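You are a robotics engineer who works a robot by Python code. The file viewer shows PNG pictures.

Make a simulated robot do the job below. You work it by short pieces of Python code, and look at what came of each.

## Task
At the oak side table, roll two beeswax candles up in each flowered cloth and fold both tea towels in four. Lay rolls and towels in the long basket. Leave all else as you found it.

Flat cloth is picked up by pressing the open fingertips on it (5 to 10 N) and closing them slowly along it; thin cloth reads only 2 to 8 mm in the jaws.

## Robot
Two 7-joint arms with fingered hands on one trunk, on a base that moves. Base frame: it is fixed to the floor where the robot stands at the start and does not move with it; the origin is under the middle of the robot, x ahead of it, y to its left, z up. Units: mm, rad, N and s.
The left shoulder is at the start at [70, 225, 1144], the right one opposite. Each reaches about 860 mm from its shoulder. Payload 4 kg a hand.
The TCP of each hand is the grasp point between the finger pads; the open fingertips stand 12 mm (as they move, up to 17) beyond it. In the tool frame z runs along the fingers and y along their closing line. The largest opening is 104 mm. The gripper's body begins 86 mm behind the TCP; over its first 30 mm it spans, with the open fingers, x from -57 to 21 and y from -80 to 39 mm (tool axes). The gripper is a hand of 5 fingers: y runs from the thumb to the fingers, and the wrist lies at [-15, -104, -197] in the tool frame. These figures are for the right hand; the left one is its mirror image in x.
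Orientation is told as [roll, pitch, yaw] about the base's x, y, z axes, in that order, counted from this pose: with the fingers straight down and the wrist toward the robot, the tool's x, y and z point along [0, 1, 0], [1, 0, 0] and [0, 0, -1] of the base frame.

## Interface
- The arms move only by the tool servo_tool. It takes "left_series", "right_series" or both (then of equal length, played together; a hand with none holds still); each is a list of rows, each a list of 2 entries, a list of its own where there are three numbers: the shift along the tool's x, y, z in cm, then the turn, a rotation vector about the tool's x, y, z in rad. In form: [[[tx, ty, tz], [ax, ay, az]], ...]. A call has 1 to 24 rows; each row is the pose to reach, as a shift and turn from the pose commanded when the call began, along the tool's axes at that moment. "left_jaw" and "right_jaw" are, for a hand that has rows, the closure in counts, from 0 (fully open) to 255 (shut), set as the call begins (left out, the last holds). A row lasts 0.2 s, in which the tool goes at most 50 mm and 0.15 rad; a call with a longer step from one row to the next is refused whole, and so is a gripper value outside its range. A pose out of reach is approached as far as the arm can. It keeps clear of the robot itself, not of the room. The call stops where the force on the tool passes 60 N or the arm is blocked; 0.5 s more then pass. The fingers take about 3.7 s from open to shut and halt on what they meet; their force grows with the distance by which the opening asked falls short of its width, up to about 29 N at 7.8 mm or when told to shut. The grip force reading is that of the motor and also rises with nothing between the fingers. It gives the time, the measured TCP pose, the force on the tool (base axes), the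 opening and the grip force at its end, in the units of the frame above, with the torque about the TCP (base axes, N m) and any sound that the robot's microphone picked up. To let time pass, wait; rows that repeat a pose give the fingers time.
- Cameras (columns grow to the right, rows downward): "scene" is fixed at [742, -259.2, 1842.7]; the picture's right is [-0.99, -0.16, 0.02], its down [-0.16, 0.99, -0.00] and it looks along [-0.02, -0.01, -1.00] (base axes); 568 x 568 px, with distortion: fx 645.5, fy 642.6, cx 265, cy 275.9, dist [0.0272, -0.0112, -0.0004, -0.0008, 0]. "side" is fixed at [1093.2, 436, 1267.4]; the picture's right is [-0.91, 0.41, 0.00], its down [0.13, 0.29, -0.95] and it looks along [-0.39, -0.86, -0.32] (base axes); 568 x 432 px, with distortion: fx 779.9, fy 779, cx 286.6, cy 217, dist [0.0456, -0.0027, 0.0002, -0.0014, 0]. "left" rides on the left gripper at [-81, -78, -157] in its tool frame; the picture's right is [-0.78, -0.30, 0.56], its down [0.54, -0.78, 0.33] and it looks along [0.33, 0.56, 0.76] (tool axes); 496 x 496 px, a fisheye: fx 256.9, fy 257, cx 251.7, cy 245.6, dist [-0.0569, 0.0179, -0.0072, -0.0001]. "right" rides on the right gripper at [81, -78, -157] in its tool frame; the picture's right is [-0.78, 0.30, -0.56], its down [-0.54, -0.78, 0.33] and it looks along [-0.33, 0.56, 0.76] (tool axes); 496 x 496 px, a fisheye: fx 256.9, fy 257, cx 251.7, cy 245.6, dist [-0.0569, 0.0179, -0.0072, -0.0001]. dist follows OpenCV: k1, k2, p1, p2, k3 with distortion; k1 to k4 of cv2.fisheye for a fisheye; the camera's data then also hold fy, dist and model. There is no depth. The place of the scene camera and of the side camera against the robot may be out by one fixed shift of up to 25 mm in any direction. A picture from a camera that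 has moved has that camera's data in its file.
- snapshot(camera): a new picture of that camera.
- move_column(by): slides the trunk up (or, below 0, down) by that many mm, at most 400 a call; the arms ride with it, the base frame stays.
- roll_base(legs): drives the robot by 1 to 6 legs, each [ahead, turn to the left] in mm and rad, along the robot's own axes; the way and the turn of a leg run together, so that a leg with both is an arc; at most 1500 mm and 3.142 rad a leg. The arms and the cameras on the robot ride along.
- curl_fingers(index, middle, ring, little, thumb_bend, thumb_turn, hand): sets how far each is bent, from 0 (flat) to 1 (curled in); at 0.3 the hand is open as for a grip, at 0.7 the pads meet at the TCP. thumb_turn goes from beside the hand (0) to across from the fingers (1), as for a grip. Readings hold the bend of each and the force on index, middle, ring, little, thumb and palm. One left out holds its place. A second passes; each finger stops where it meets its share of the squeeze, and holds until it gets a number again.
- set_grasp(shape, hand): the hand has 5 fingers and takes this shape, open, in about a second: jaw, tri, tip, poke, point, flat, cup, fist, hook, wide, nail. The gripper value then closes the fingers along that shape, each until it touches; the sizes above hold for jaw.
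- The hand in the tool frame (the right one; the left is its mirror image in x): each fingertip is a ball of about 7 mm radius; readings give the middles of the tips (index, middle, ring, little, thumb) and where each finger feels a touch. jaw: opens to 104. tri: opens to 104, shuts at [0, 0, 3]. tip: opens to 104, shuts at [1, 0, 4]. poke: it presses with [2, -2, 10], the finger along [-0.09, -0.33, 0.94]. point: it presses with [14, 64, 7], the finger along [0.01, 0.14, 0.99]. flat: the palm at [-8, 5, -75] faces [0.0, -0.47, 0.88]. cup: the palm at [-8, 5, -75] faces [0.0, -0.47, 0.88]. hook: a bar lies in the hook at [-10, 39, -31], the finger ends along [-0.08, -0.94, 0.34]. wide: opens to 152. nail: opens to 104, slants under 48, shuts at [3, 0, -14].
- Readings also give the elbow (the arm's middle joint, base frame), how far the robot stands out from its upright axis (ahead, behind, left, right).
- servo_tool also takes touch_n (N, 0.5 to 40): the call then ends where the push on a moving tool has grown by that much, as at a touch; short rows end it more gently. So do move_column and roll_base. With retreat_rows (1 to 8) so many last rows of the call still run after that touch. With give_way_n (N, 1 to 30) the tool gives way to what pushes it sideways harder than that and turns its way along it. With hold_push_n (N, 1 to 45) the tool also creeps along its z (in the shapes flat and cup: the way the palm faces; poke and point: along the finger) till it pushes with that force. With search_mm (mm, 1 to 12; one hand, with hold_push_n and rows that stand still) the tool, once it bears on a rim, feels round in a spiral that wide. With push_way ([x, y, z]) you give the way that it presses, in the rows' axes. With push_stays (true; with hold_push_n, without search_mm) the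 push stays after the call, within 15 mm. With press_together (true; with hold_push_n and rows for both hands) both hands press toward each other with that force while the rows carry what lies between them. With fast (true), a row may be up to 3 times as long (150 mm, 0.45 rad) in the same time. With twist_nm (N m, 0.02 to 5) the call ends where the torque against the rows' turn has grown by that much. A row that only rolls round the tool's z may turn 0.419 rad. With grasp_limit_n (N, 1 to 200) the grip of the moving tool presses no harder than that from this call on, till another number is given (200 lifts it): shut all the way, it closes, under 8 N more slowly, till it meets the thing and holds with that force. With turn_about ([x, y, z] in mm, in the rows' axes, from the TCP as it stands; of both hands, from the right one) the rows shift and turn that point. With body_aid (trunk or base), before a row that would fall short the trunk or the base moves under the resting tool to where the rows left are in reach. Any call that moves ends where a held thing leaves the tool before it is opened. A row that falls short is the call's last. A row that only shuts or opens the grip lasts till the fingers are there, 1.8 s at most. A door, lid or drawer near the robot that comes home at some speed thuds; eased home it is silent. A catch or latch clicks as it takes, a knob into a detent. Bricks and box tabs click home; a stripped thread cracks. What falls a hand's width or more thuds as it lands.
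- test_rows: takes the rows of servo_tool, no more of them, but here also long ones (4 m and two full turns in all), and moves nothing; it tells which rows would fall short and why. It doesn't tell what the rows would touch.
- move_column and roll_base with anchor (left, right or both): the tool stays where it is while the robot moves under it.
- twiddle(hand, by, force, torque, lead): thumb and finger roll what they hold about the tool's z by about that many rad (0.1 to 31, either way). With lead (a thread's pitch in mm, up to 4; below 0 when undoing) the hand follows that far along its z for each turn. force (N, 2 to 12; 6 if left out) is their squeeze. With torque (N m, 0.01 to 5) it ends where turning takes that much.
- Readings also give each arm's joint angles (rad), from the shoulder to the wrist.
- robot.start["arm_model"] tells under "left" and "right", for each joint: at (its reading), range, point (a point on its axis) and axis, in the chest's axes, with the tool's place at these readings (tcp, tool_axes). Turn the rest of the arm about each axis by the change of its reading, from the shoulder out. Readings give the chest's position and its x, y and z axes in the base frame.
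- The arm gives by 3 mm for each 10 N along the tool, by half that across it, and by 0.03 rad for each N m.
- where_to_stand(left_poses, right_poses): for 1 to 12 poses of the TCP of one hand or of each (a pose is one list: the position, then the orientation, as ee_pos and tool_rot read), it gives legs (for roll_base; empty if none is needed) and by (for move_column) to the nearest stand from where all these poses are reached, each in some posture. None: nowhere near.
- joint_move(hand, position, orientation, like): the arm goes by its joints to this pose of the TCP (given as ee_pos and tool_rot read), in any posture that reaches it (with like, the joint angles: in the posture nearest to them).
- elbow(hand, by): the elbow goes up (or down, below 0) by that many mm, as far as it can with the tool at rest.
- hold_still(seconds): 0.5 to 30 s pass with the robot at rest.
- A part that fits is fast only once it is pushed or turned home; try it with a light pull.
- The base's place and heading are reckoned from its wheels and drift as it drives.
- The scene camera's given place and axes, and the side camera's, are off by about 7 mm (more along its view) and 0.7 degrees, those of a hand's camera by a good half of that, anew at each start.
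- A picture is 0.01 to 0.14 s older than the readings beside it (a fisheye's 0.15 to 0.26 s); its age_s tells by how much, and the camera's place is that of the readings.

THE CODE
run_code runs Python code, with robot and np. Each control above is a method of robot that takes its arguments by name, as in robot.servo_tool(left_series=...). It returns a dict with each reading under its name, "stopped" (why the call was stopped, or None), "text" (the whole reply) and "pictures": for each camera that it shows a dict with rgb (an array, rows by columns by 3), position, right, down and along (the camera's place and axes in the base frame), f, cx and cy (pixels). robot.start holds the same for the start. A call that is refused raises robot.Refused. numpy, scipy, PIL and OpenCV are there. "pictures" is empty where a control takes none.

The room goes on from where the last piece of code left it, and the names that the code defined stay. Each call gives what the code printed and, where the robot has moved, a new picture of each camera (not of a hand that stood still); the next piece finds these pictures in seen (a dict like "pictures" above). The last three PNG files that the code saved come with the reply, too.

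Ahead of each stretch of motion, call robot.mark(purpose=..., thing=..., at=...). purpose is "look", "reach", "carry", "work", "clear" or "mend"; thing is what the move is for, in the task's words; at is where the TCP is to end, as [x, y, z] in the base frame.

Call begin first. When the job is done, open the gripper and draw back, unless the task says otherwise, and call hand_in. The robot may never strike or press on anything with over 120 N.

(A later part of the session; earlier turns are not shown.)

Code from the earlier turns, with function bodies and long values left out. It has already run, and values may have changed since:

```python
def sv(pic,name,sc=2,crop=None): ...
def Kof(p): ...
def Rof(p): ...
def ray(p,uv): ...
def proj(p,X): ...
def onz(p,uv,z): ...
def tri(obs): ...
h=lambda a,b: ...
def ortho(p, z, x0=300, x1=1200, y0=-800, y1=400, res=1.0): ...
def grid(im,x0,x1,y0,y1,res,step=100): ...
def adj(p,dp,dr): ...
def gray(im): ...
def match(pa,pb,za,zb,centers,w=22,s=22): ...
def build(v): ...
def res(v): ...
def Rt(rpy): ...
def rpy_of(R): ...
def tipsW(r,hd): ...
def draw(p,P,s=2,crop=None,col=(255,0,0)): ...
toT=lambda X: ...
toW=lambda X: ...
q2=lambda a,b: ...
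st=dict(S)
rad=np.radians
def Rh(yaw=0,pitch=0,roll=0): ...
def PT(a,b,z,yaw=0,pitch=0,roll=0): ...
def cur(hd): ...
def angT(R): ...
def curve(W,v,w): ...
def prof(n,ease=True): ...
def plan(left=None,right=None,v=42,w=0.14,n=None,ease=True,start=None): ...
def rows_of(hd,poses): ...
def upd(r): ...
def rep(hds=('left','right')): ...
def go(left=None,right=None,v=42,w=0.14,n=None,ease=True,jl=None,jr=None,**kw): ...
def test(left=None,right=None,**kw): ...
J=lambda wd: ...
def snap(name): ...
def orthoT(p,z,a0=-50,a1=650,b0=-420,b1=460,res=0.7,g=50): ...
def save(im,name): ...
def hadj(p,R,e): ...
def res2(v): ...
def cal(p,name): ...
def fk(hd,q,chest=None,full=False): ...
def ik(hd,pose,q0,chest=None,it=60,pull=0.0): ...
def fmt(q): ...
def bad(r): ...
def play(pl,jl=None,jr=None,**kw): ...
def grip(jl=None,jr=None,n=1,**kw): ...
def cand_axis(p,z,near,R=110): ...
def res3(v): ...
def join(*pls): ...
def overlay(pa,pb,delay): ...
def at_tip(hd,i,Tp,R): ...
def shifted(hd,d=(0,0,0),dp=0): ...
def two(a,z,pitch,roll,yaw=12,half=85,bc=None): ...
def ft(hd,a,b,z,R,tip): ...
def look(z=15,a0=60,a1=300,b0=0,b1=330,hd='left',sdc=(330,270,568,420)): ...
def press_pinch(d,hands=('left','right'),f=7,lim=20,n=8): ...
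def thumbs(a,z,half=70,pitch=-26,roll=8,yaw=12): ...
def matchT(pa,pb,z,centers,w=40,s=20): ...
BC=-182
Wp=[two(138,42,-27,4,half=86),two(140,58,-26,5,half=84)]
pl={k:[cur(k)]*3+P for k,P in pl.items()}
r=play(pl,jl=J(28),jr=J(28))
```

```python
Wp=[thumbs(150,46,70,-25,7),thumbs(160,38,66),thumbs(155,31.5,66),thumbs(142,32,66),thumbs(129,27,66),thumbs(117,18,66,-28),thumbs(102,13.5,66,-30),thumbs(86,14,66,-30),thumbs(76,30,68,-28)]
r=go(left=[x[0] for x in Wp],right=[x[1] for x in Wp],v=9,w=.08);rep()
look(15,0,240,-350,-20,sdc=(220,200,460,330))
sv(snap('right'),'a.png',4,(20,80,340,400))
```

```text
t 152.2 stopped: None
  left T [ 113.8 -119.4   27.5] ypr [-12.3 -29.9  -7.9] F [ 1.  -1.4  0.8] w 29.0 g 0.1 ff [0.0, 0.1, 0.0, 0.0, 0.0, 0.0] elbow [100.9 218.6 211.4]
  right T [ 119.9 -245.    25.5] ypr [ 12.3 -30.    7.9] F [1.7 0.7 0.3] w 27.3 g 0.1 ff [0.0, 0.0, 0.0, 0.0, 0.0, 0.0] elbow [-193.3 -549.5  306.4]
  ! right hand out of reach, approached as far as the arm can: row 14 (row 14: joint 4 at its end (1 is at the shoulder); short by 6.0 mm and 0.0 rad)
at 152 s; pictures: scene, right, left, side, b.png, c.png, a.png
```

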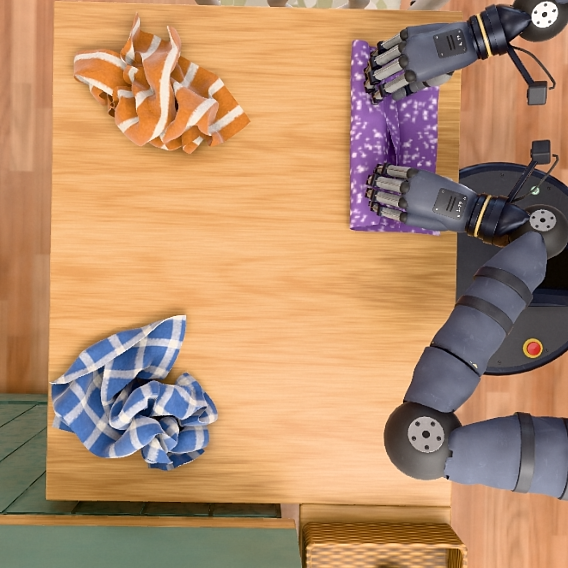

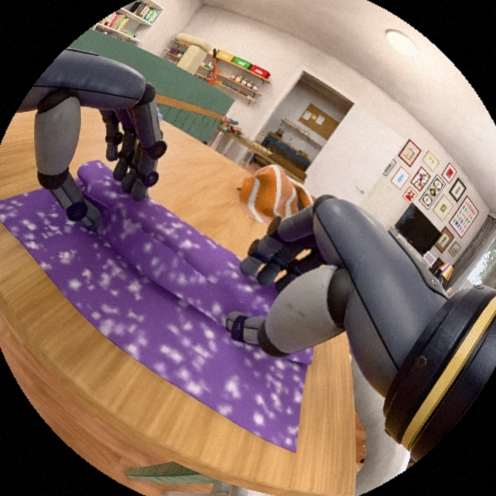

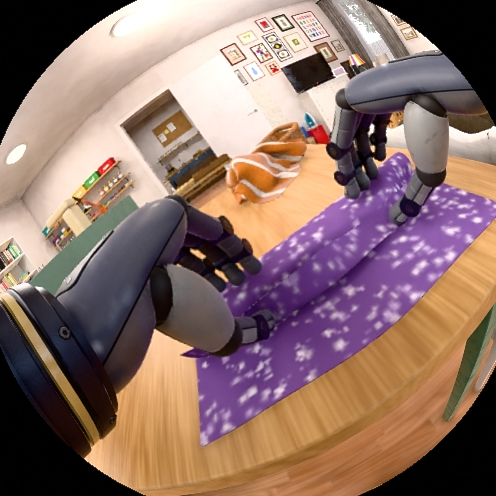

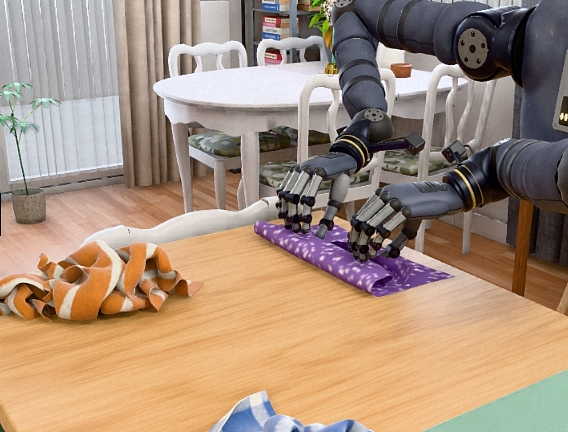

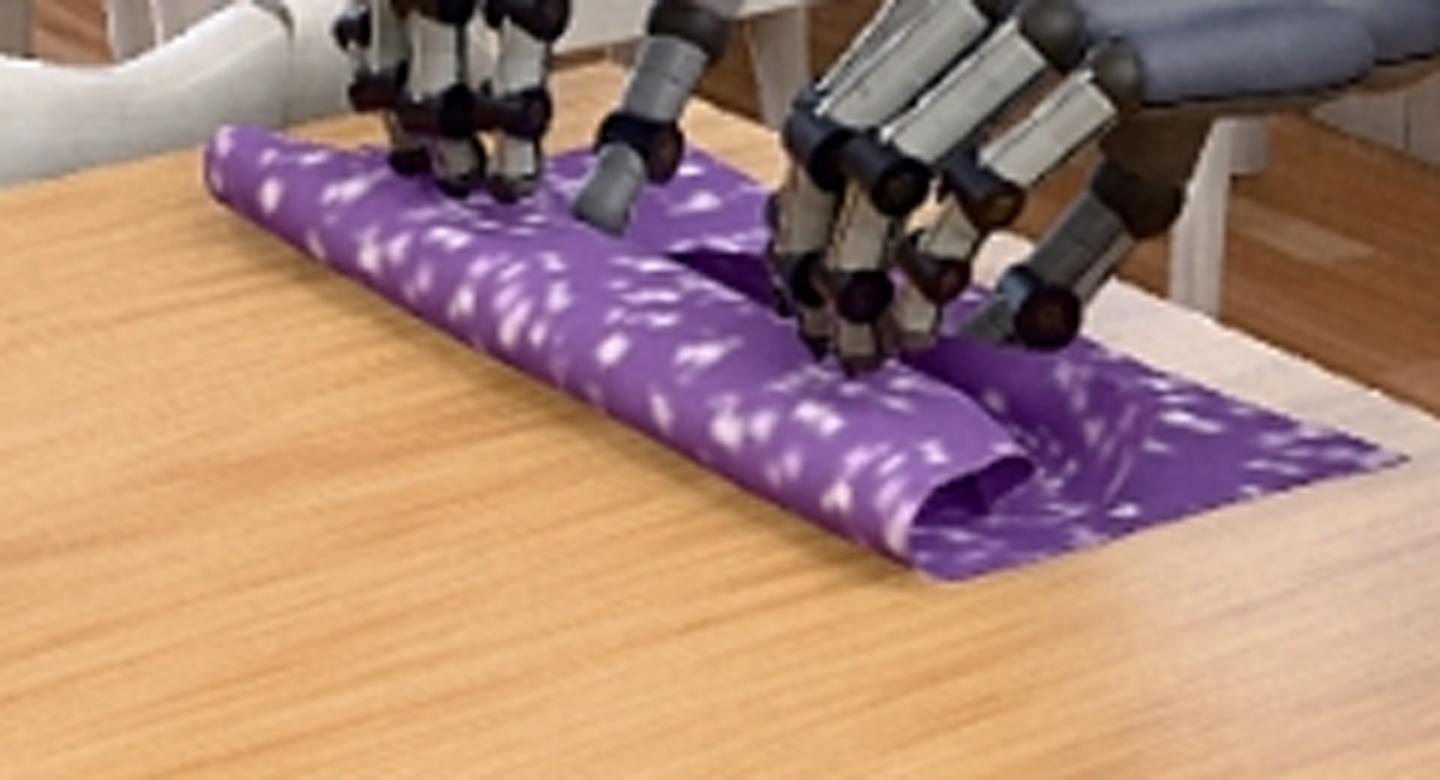

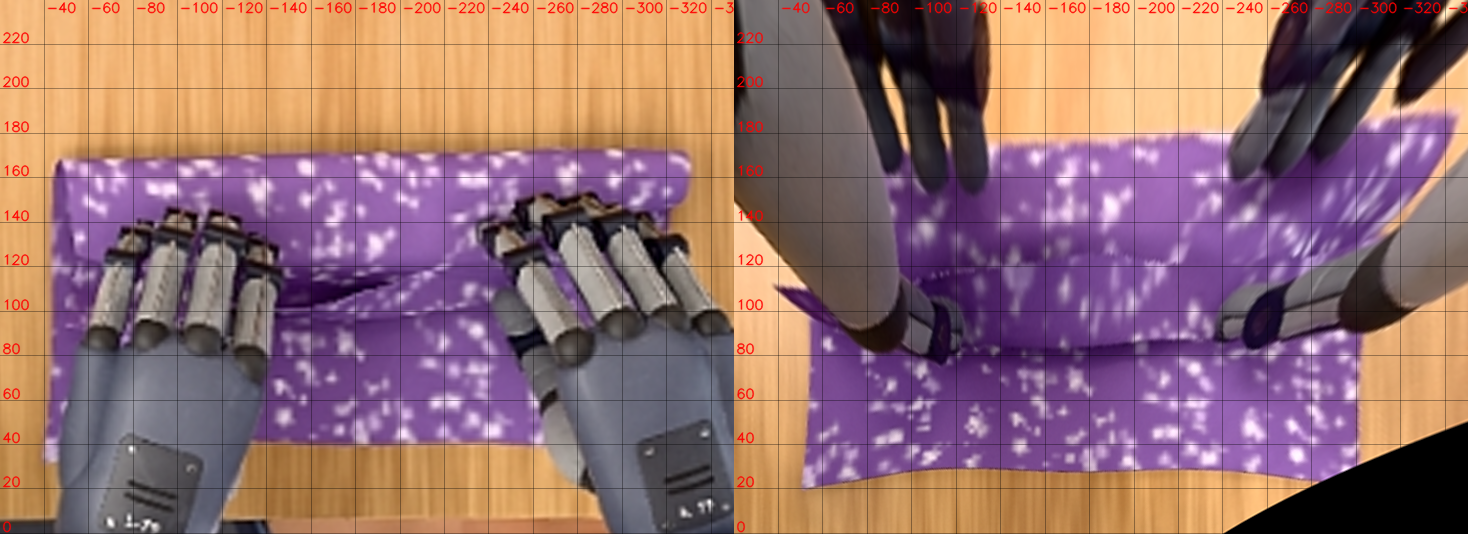

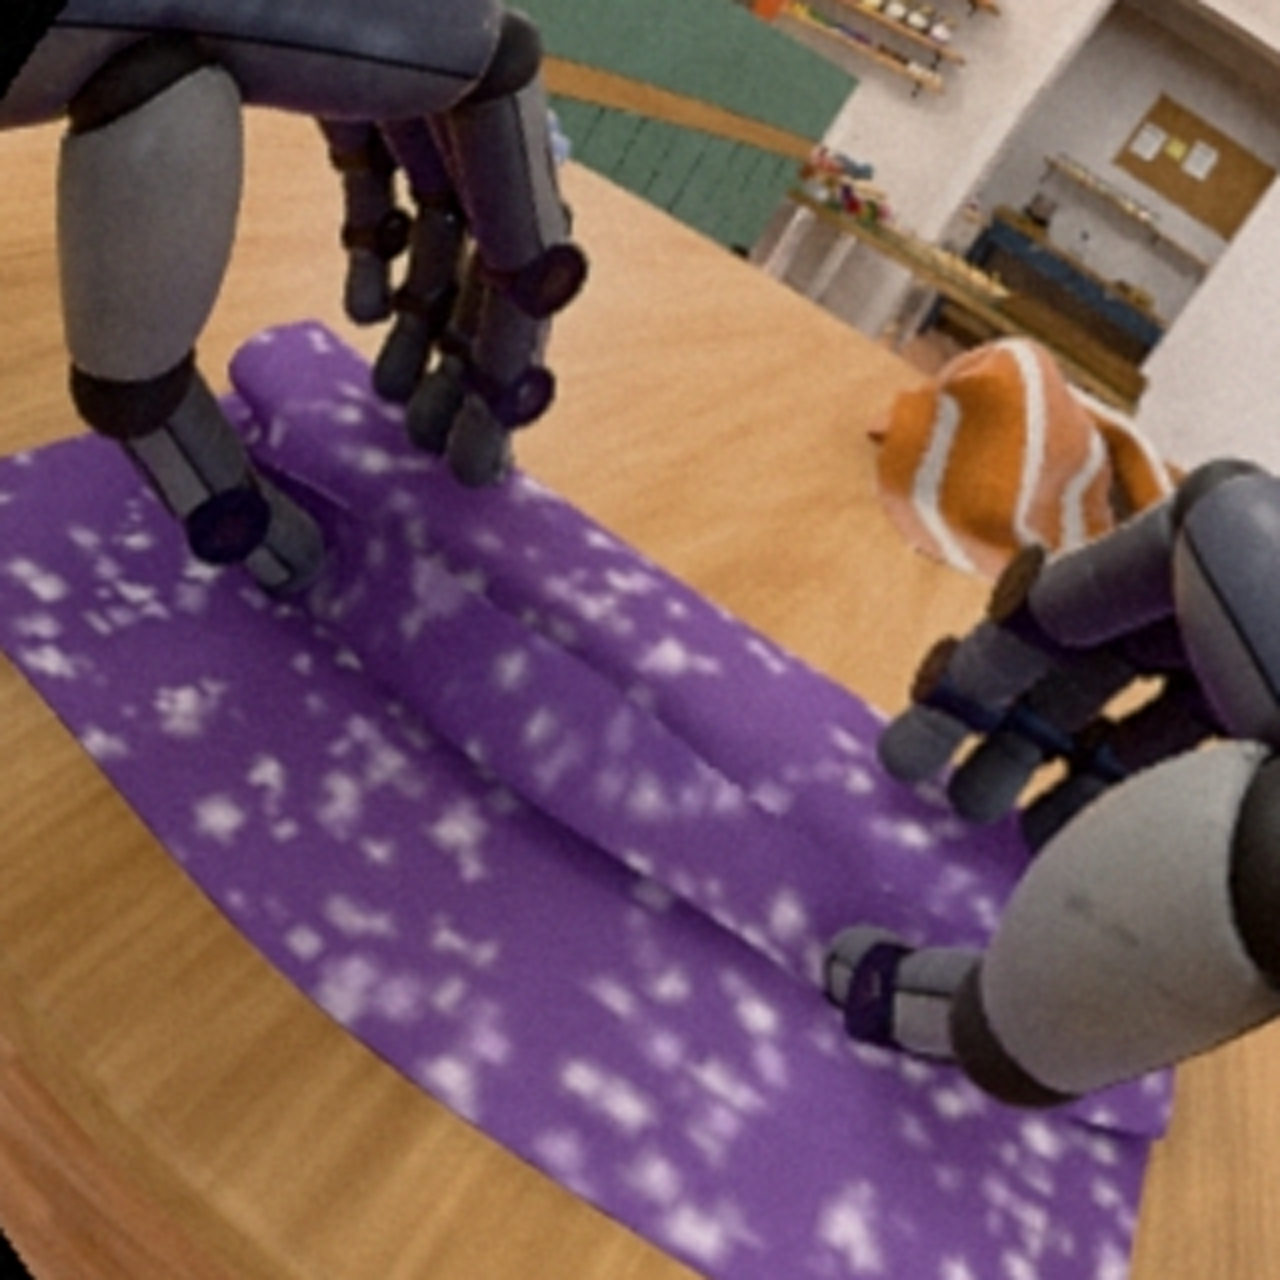

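```python
r=upd(robot.move_column(by=110,anchor='both'));rep()
Wp=[thumbs(84,13,66,-28),thumbs(68,13.5,66,-26),thumbs(58,30,68,-22)]
test(left=[x[0] for x in Wp],right=[x[1] for x in Wp],v=10,w=.08)
r=go(left=[x[0] for x in Wp],right=[x[1] for x in Wp],v=10,w=.08);rep()
look(10,0,240,-350,-20,sdc=(220,200,460,330))
sv(snap('right'),'a.png',4,(20,80,340,400))
```

```text
t 154.6 stopped: None
  left T [ 113.1 -119.    26.6] ypr [-12.4 -29.9  -7.9] F [ 0.3 -2.3  0.5] w 27.9 g 0.0 ff [0.1, 0.0, 0.0, 0.1, 0.0, 0.1] elbow [ 82.2 209.5 263.4]
  right T [ 119.9 -245.3   24.9] ypr [ 12.3 -30.    7.9] F [ 1.  -0.7 -0.2] w 27.2 g 0.0 ff [0.0, 0.0, 0.1, 0.0, 0.1, 0.1] elbow [-210.9 -539.6  303.3]
7 rows: every row is in reach
left fingertips at the last pose, as now bent (base frame): [[557.0, -448.0, 907.0], [559.0, -431.0, 905.0], [560.0, -414.0, 906.0], [559.0, -398.0, 916.0], [518.0, -440.0, 891.0]]
right fingertips at the last pose, as now bent (base frame): [[574.0, -553.0, 906.0], [582.0, -568.0, 904.0], [587.0, -583.0, 905.0], [592.0, -600.0, 915.0], [539.0, -573.0, 890.0]]
t 156.5 stopped: None
  left T [  77.2 -119.4   42. ] ypr [-11.8 -21.9  -8.2] F [-0.9 -0.3 -0.3] w 27.9 g 0.0 ff [0.0, 0.1, 0.0, 0.1, 0.0, 0.0] elbow [ 62.4 230.9 221.4]
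  right T [  76.8 -246.3   41.2] ypr [ 11.9 -21.9   8.2] F [ 0.3  0.6 -0.9] w 27.2 g 0.0 ff [0.0, 0.0, 0.1, 0.1, 0.0, 0.1] elbow [-203.3 -548.9  355.4]
at 156 s; pictures: scene, right, left, side, b.png, c.png, a.png
```

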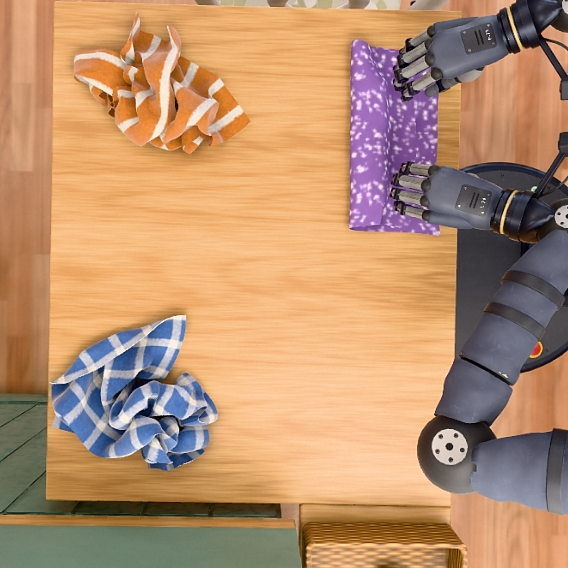

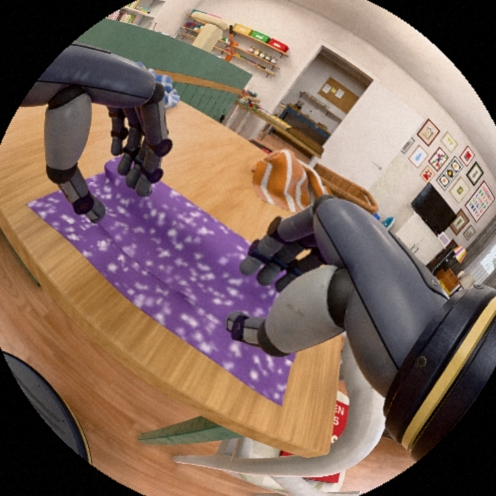

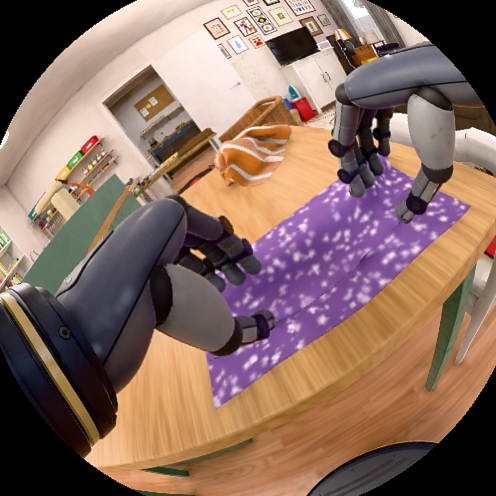

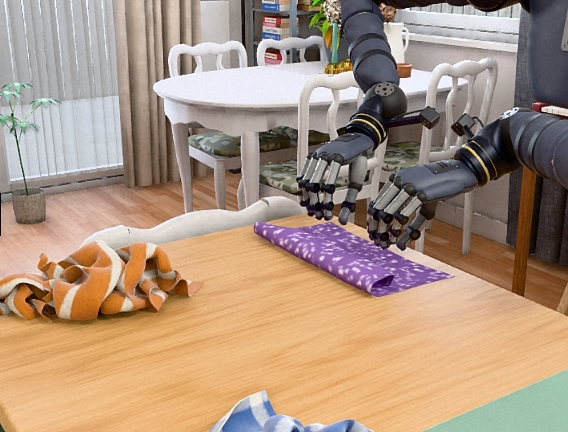

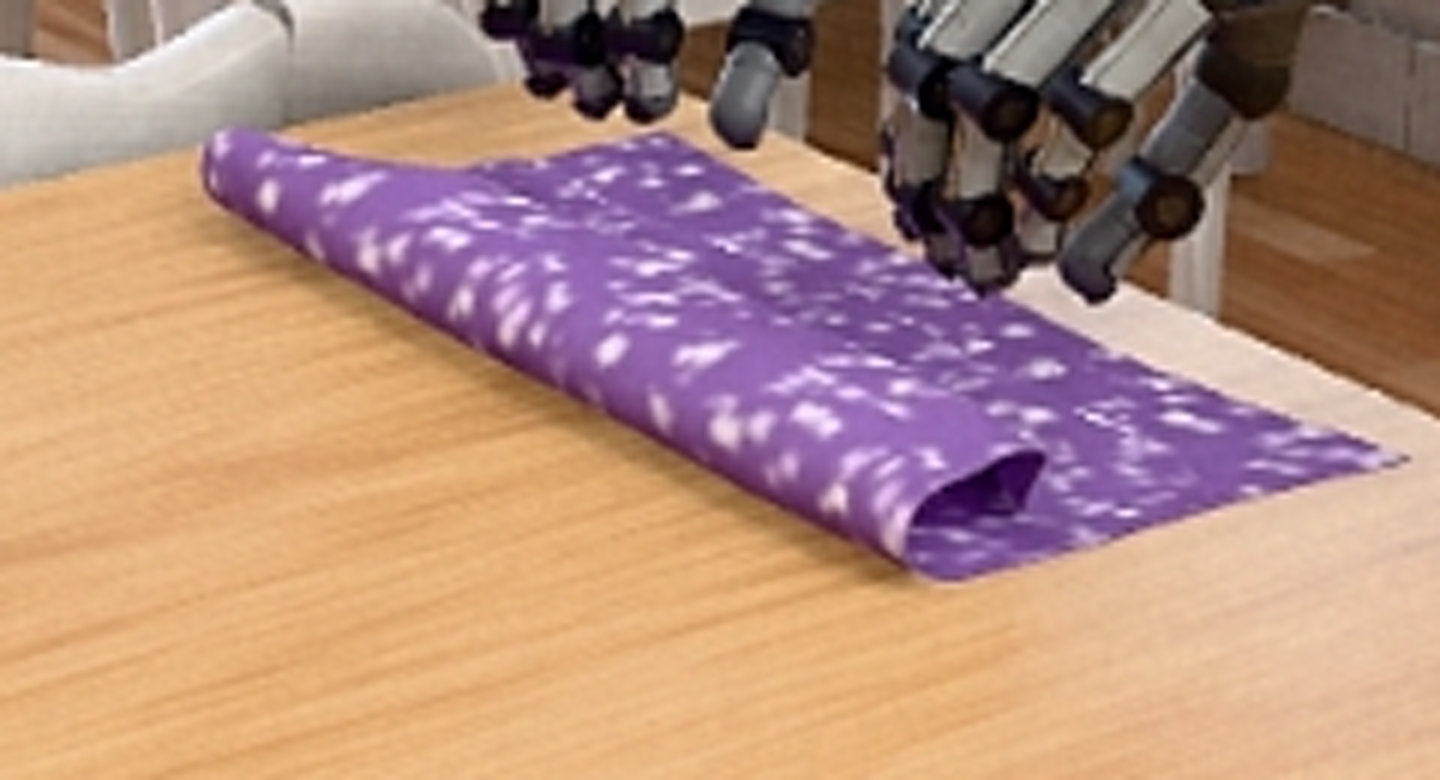

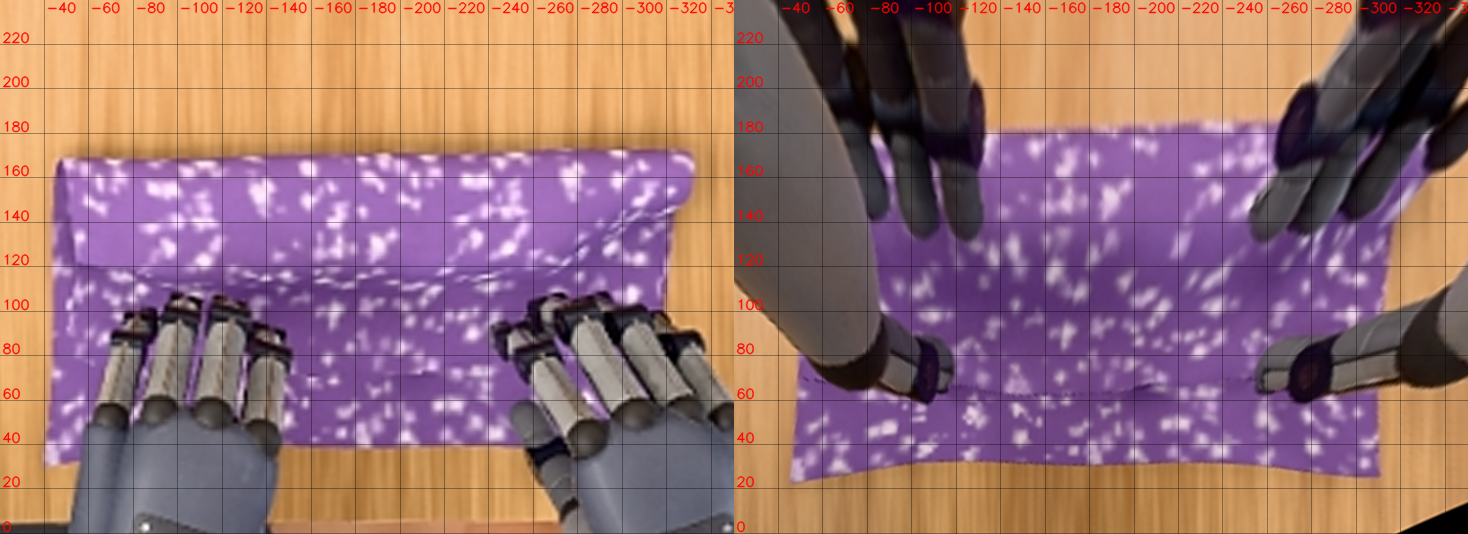

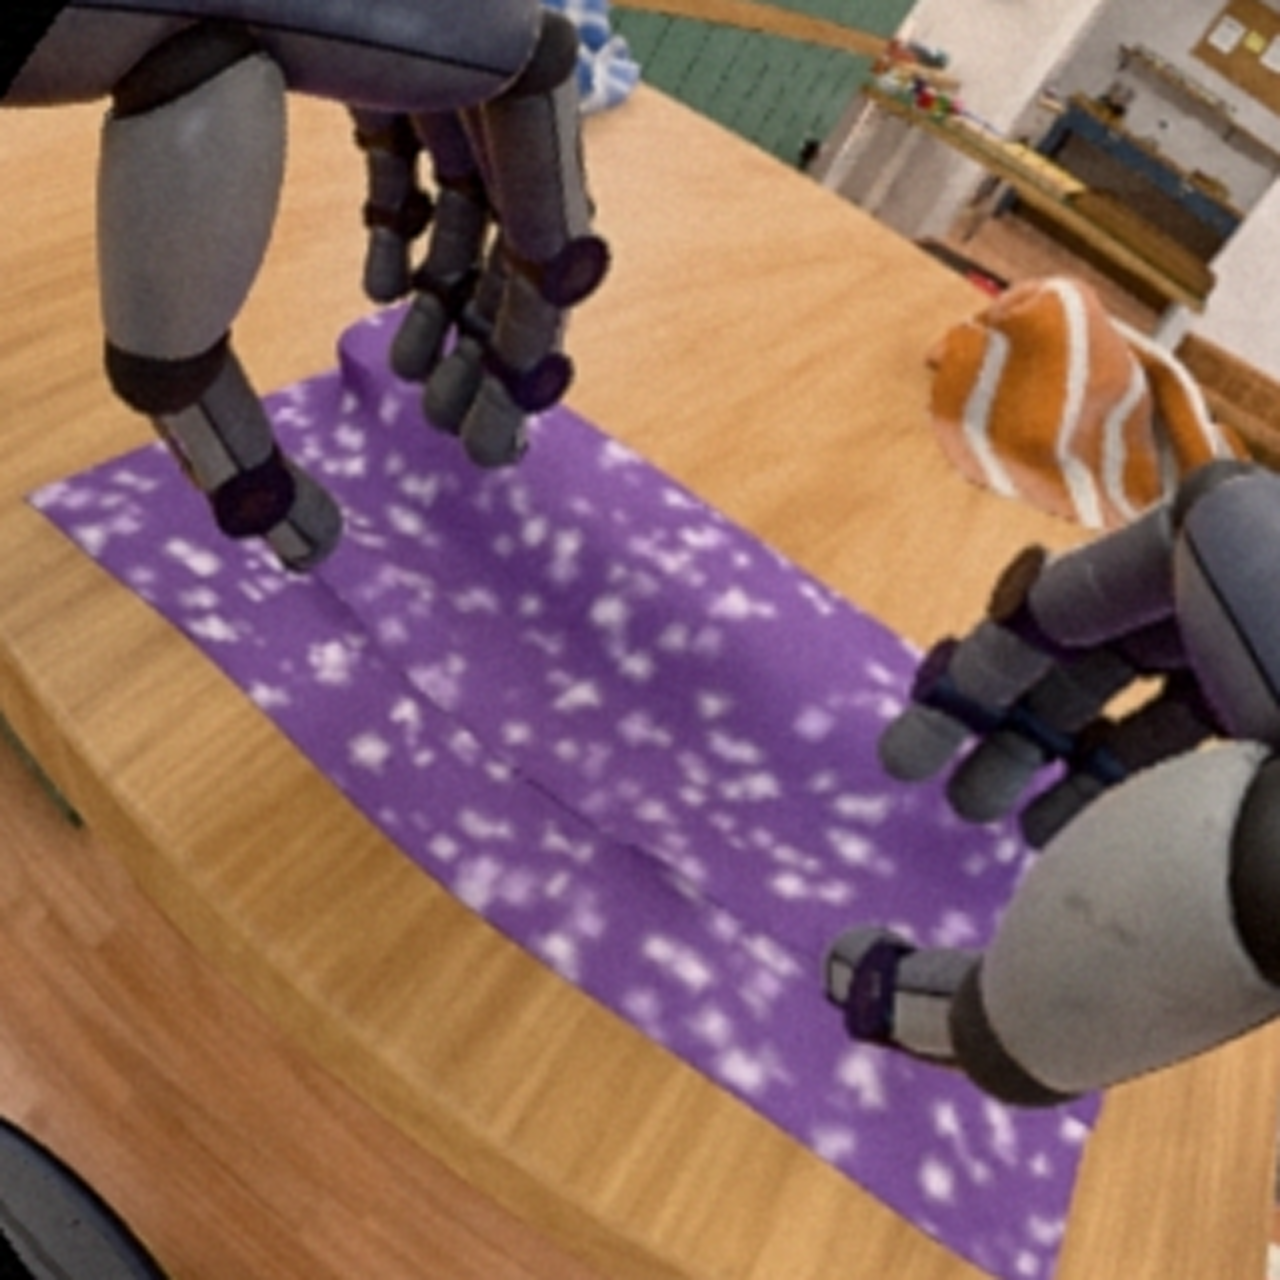

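```python
robot.mark(purpose='work',thing='roll the candles in the purple cloth to shorten the flap',at=toW([195,BC,55]).tolist())
def stroke(N0,top=15):
    c=[(N0-24,22),(N0-22,13.5)]
    for al in (15,35,55,75,90):
        d=12*rad(al-5);c.append((N0+d-19*np.cos(rad(al)),12+18.3*np.sin(rad(al))))
    c+=[(c[-1][0]+top,29.6),(c[-1][0]+top+1,39)]
    return c
Wp=[thumbs(a,z,66,-33) for a,z in stroke(129.5)]
test(left=[x[0] for x in Wp],right=[x[1] for x in Wp],v=7,w=.08)
r=go(left=[x[0] for x in Wp],right=[x[1] for x in Wp],v=7,w=.08,ease=False);rep()
look(10,0,240,-350,-20,sdc=(220,200,460,330))
sv(snap('right'),'a.png',4,(20,80,340,400))
```

```text
20 rows: every row is in reach
left fingertips at the last pose, as now bent (base frame): [[658.0, -432.0, 923.0], [660.0, -415.0, 921.0], [661.0, -398.0, 923.0], [658.0, -382.0, 932.0], [622.0, -424.0, 899.0]]
right fingertips at the last pose, as now bent (base frame): [[675.0, -535.0, 921.0], [683.0, -550.0, 920.0], [688.0, -566.0, 921.0], [691.0, -583.0, 930.0], [643.0, -554.0, 898.0]]
t 160.5 stopped: None
  left T [ 180.5 -118.7   53.9] ypr [-12.  -33.1  -7.8] F [-0.8 -1.1  0.2] w 27.6 g 0.1 ff [0.1, 0.0, 0.0, 0.1, 0.0, 0.1] elbow [ 70.1 254.  238.4]
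  right T [ 180.8 -244.9   52.4] ypr [ 12.1 -33.    8. ] F [-0.5 -1.5  0.1] w 30.4 g 0.0 ff [0.1, 0.0, 0.0, 0.1, 0.0, 0.1] elbow [-193.7 -533.2  284.4]
at 160 s; pictures: scene, right, left, side, b.png, c.png, a.png
```

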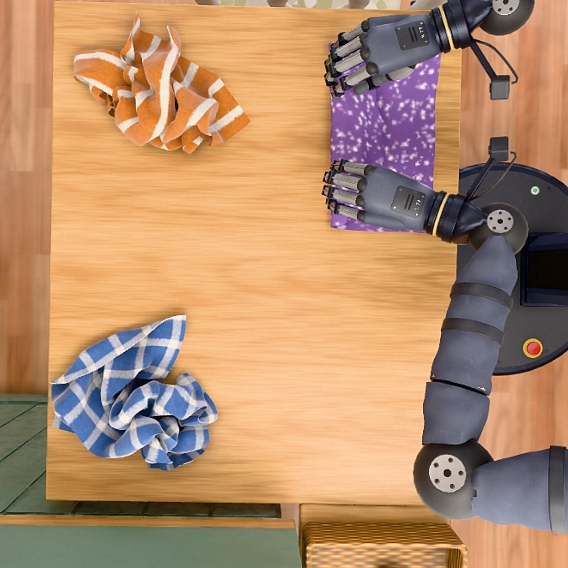

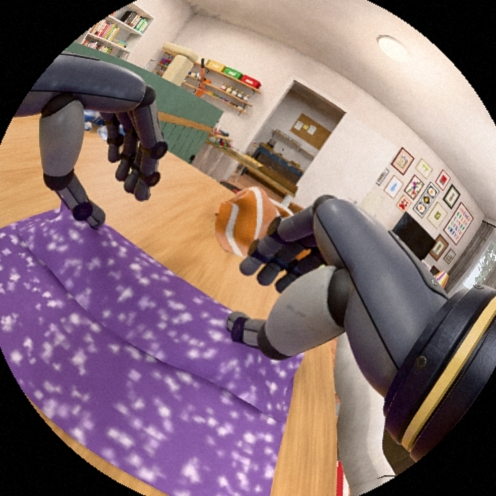

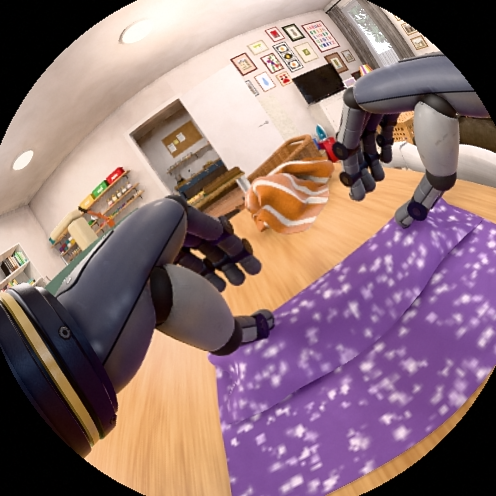

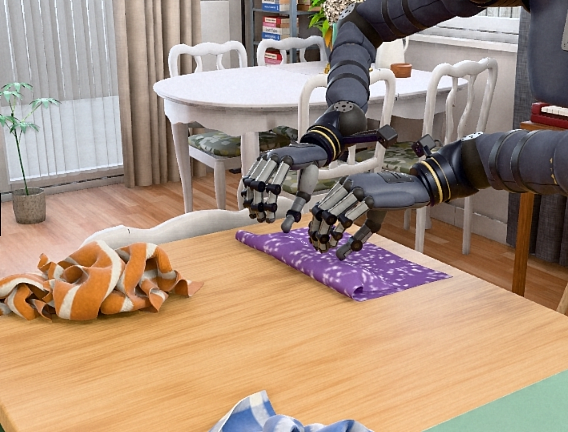

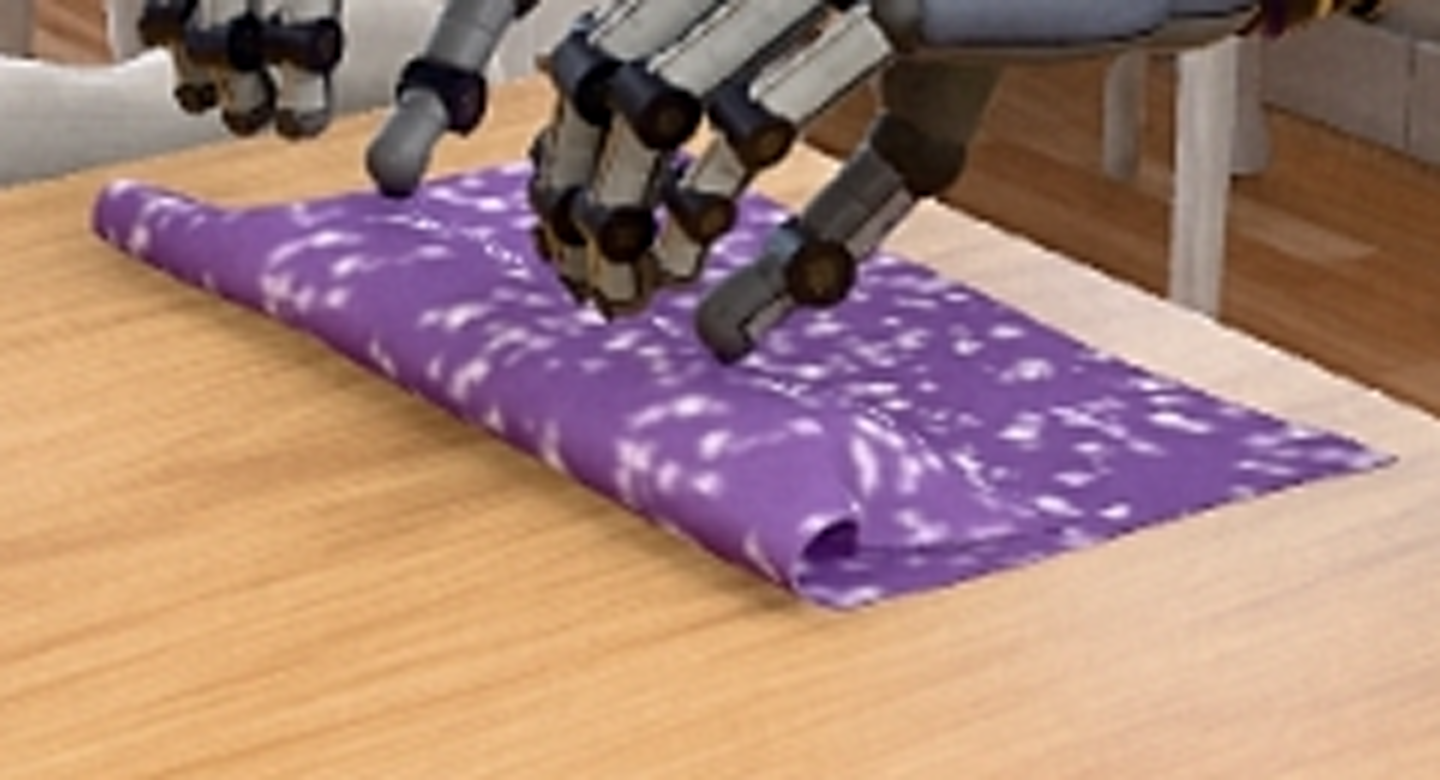

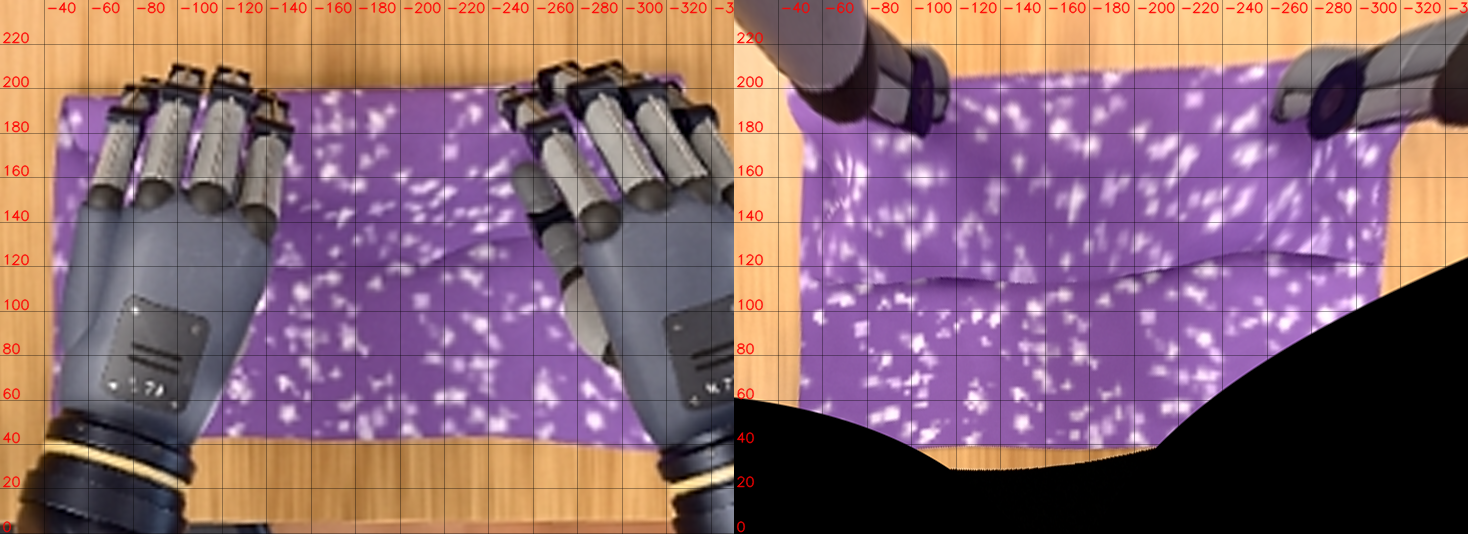

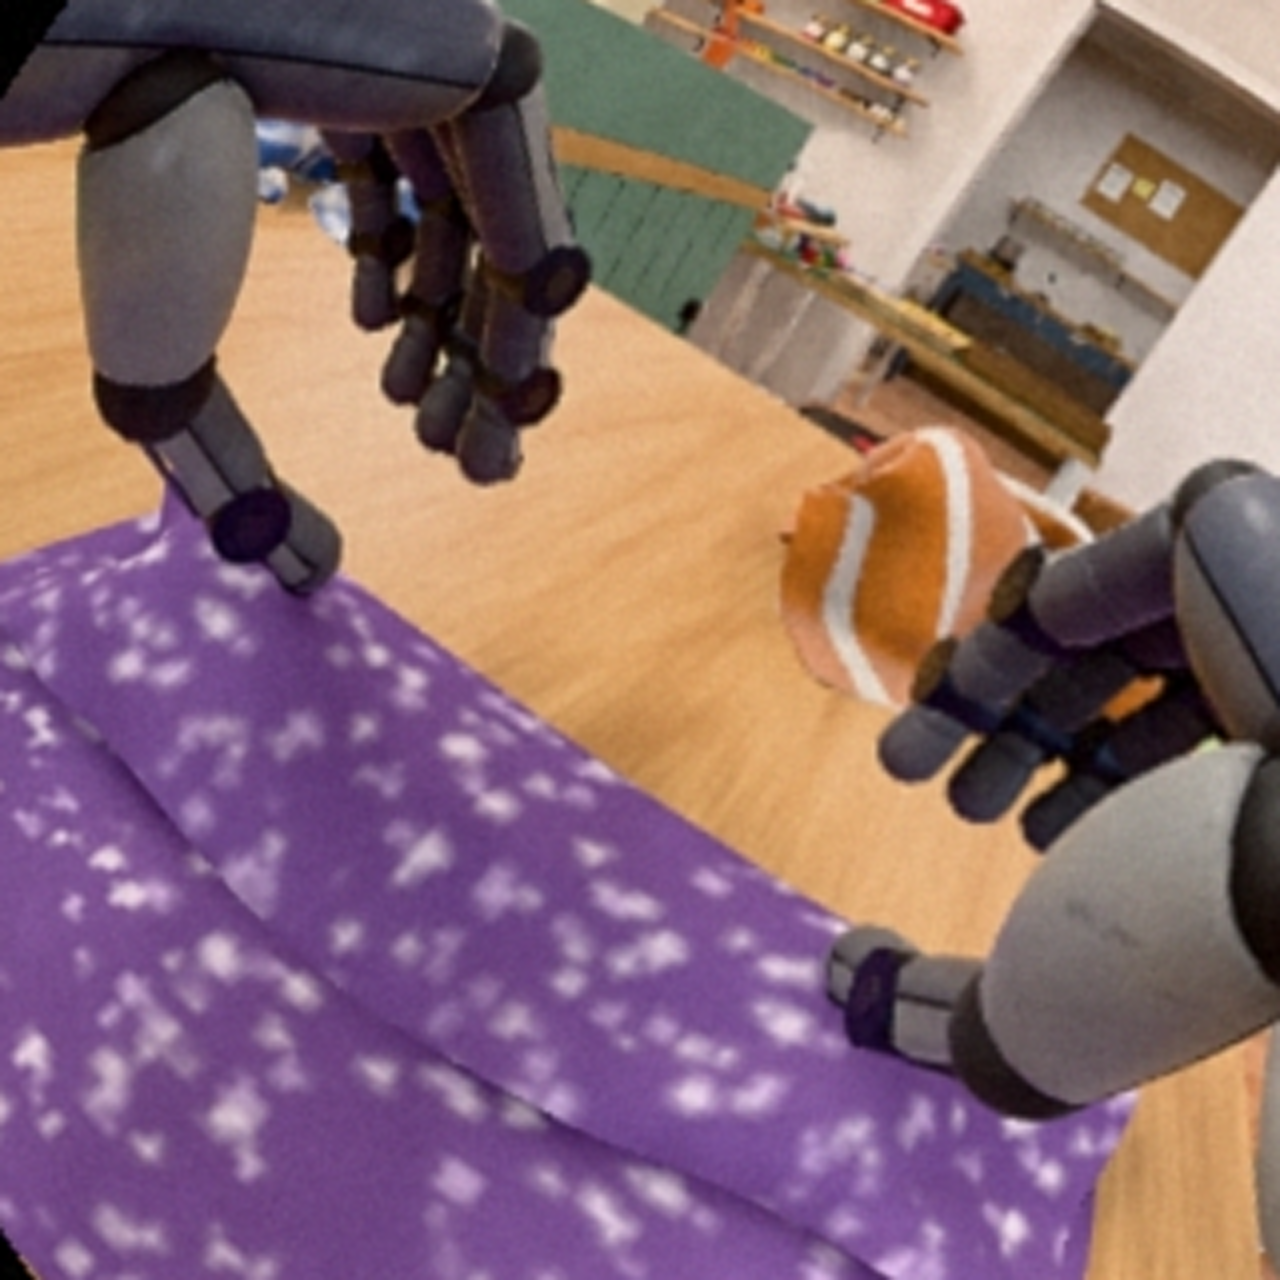

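```python
cl=[(140,38)]+stroke(155,5)[:-1]+[(180,42)];cr=[(142,38)]+stroke(158,0)[:-1]+[(177,42)]
cr[-2]=(cr[-2][0]+.5,32)
r=go(left=[thumbs(a,z,66,-33)[0] for a,z in cl],right=[thumbs(a,z,66,-33)[1] for a,z in cr],v=7.5,w=.08,ease=False);rep()
look(10,0,240,-350,-20,sdc=(220,200,460,330))
sv(snap('right'),'a.png',3,(0,140,340,496))
```

```text
t 164.1 stopped: None
  left T [ 196.6 -119.7   57.1] ypr [-12.1 -33.2  -7.8] F [ 0.  -1.8 -1.5] w 27.7 g 0.1 ff [0.0, 0.1, 0.0, 0.0, 0.0, 0.0] elbow [ 73.4 255.5 244.4]
  right T [ 193.9 -243.2   55. ] ypr [ 12.1 -33.    8. ] F [ 0.7 -2.7 -1.2] w 26.7 g 0.1 ff [0.0, 0.0, 0.0, 0.0, 0.0, 0.1] elbow [-187.1 -530.2  277.4]
at 164 s; pictures: scene, right, left, side, b.png, c.png, a.png
```

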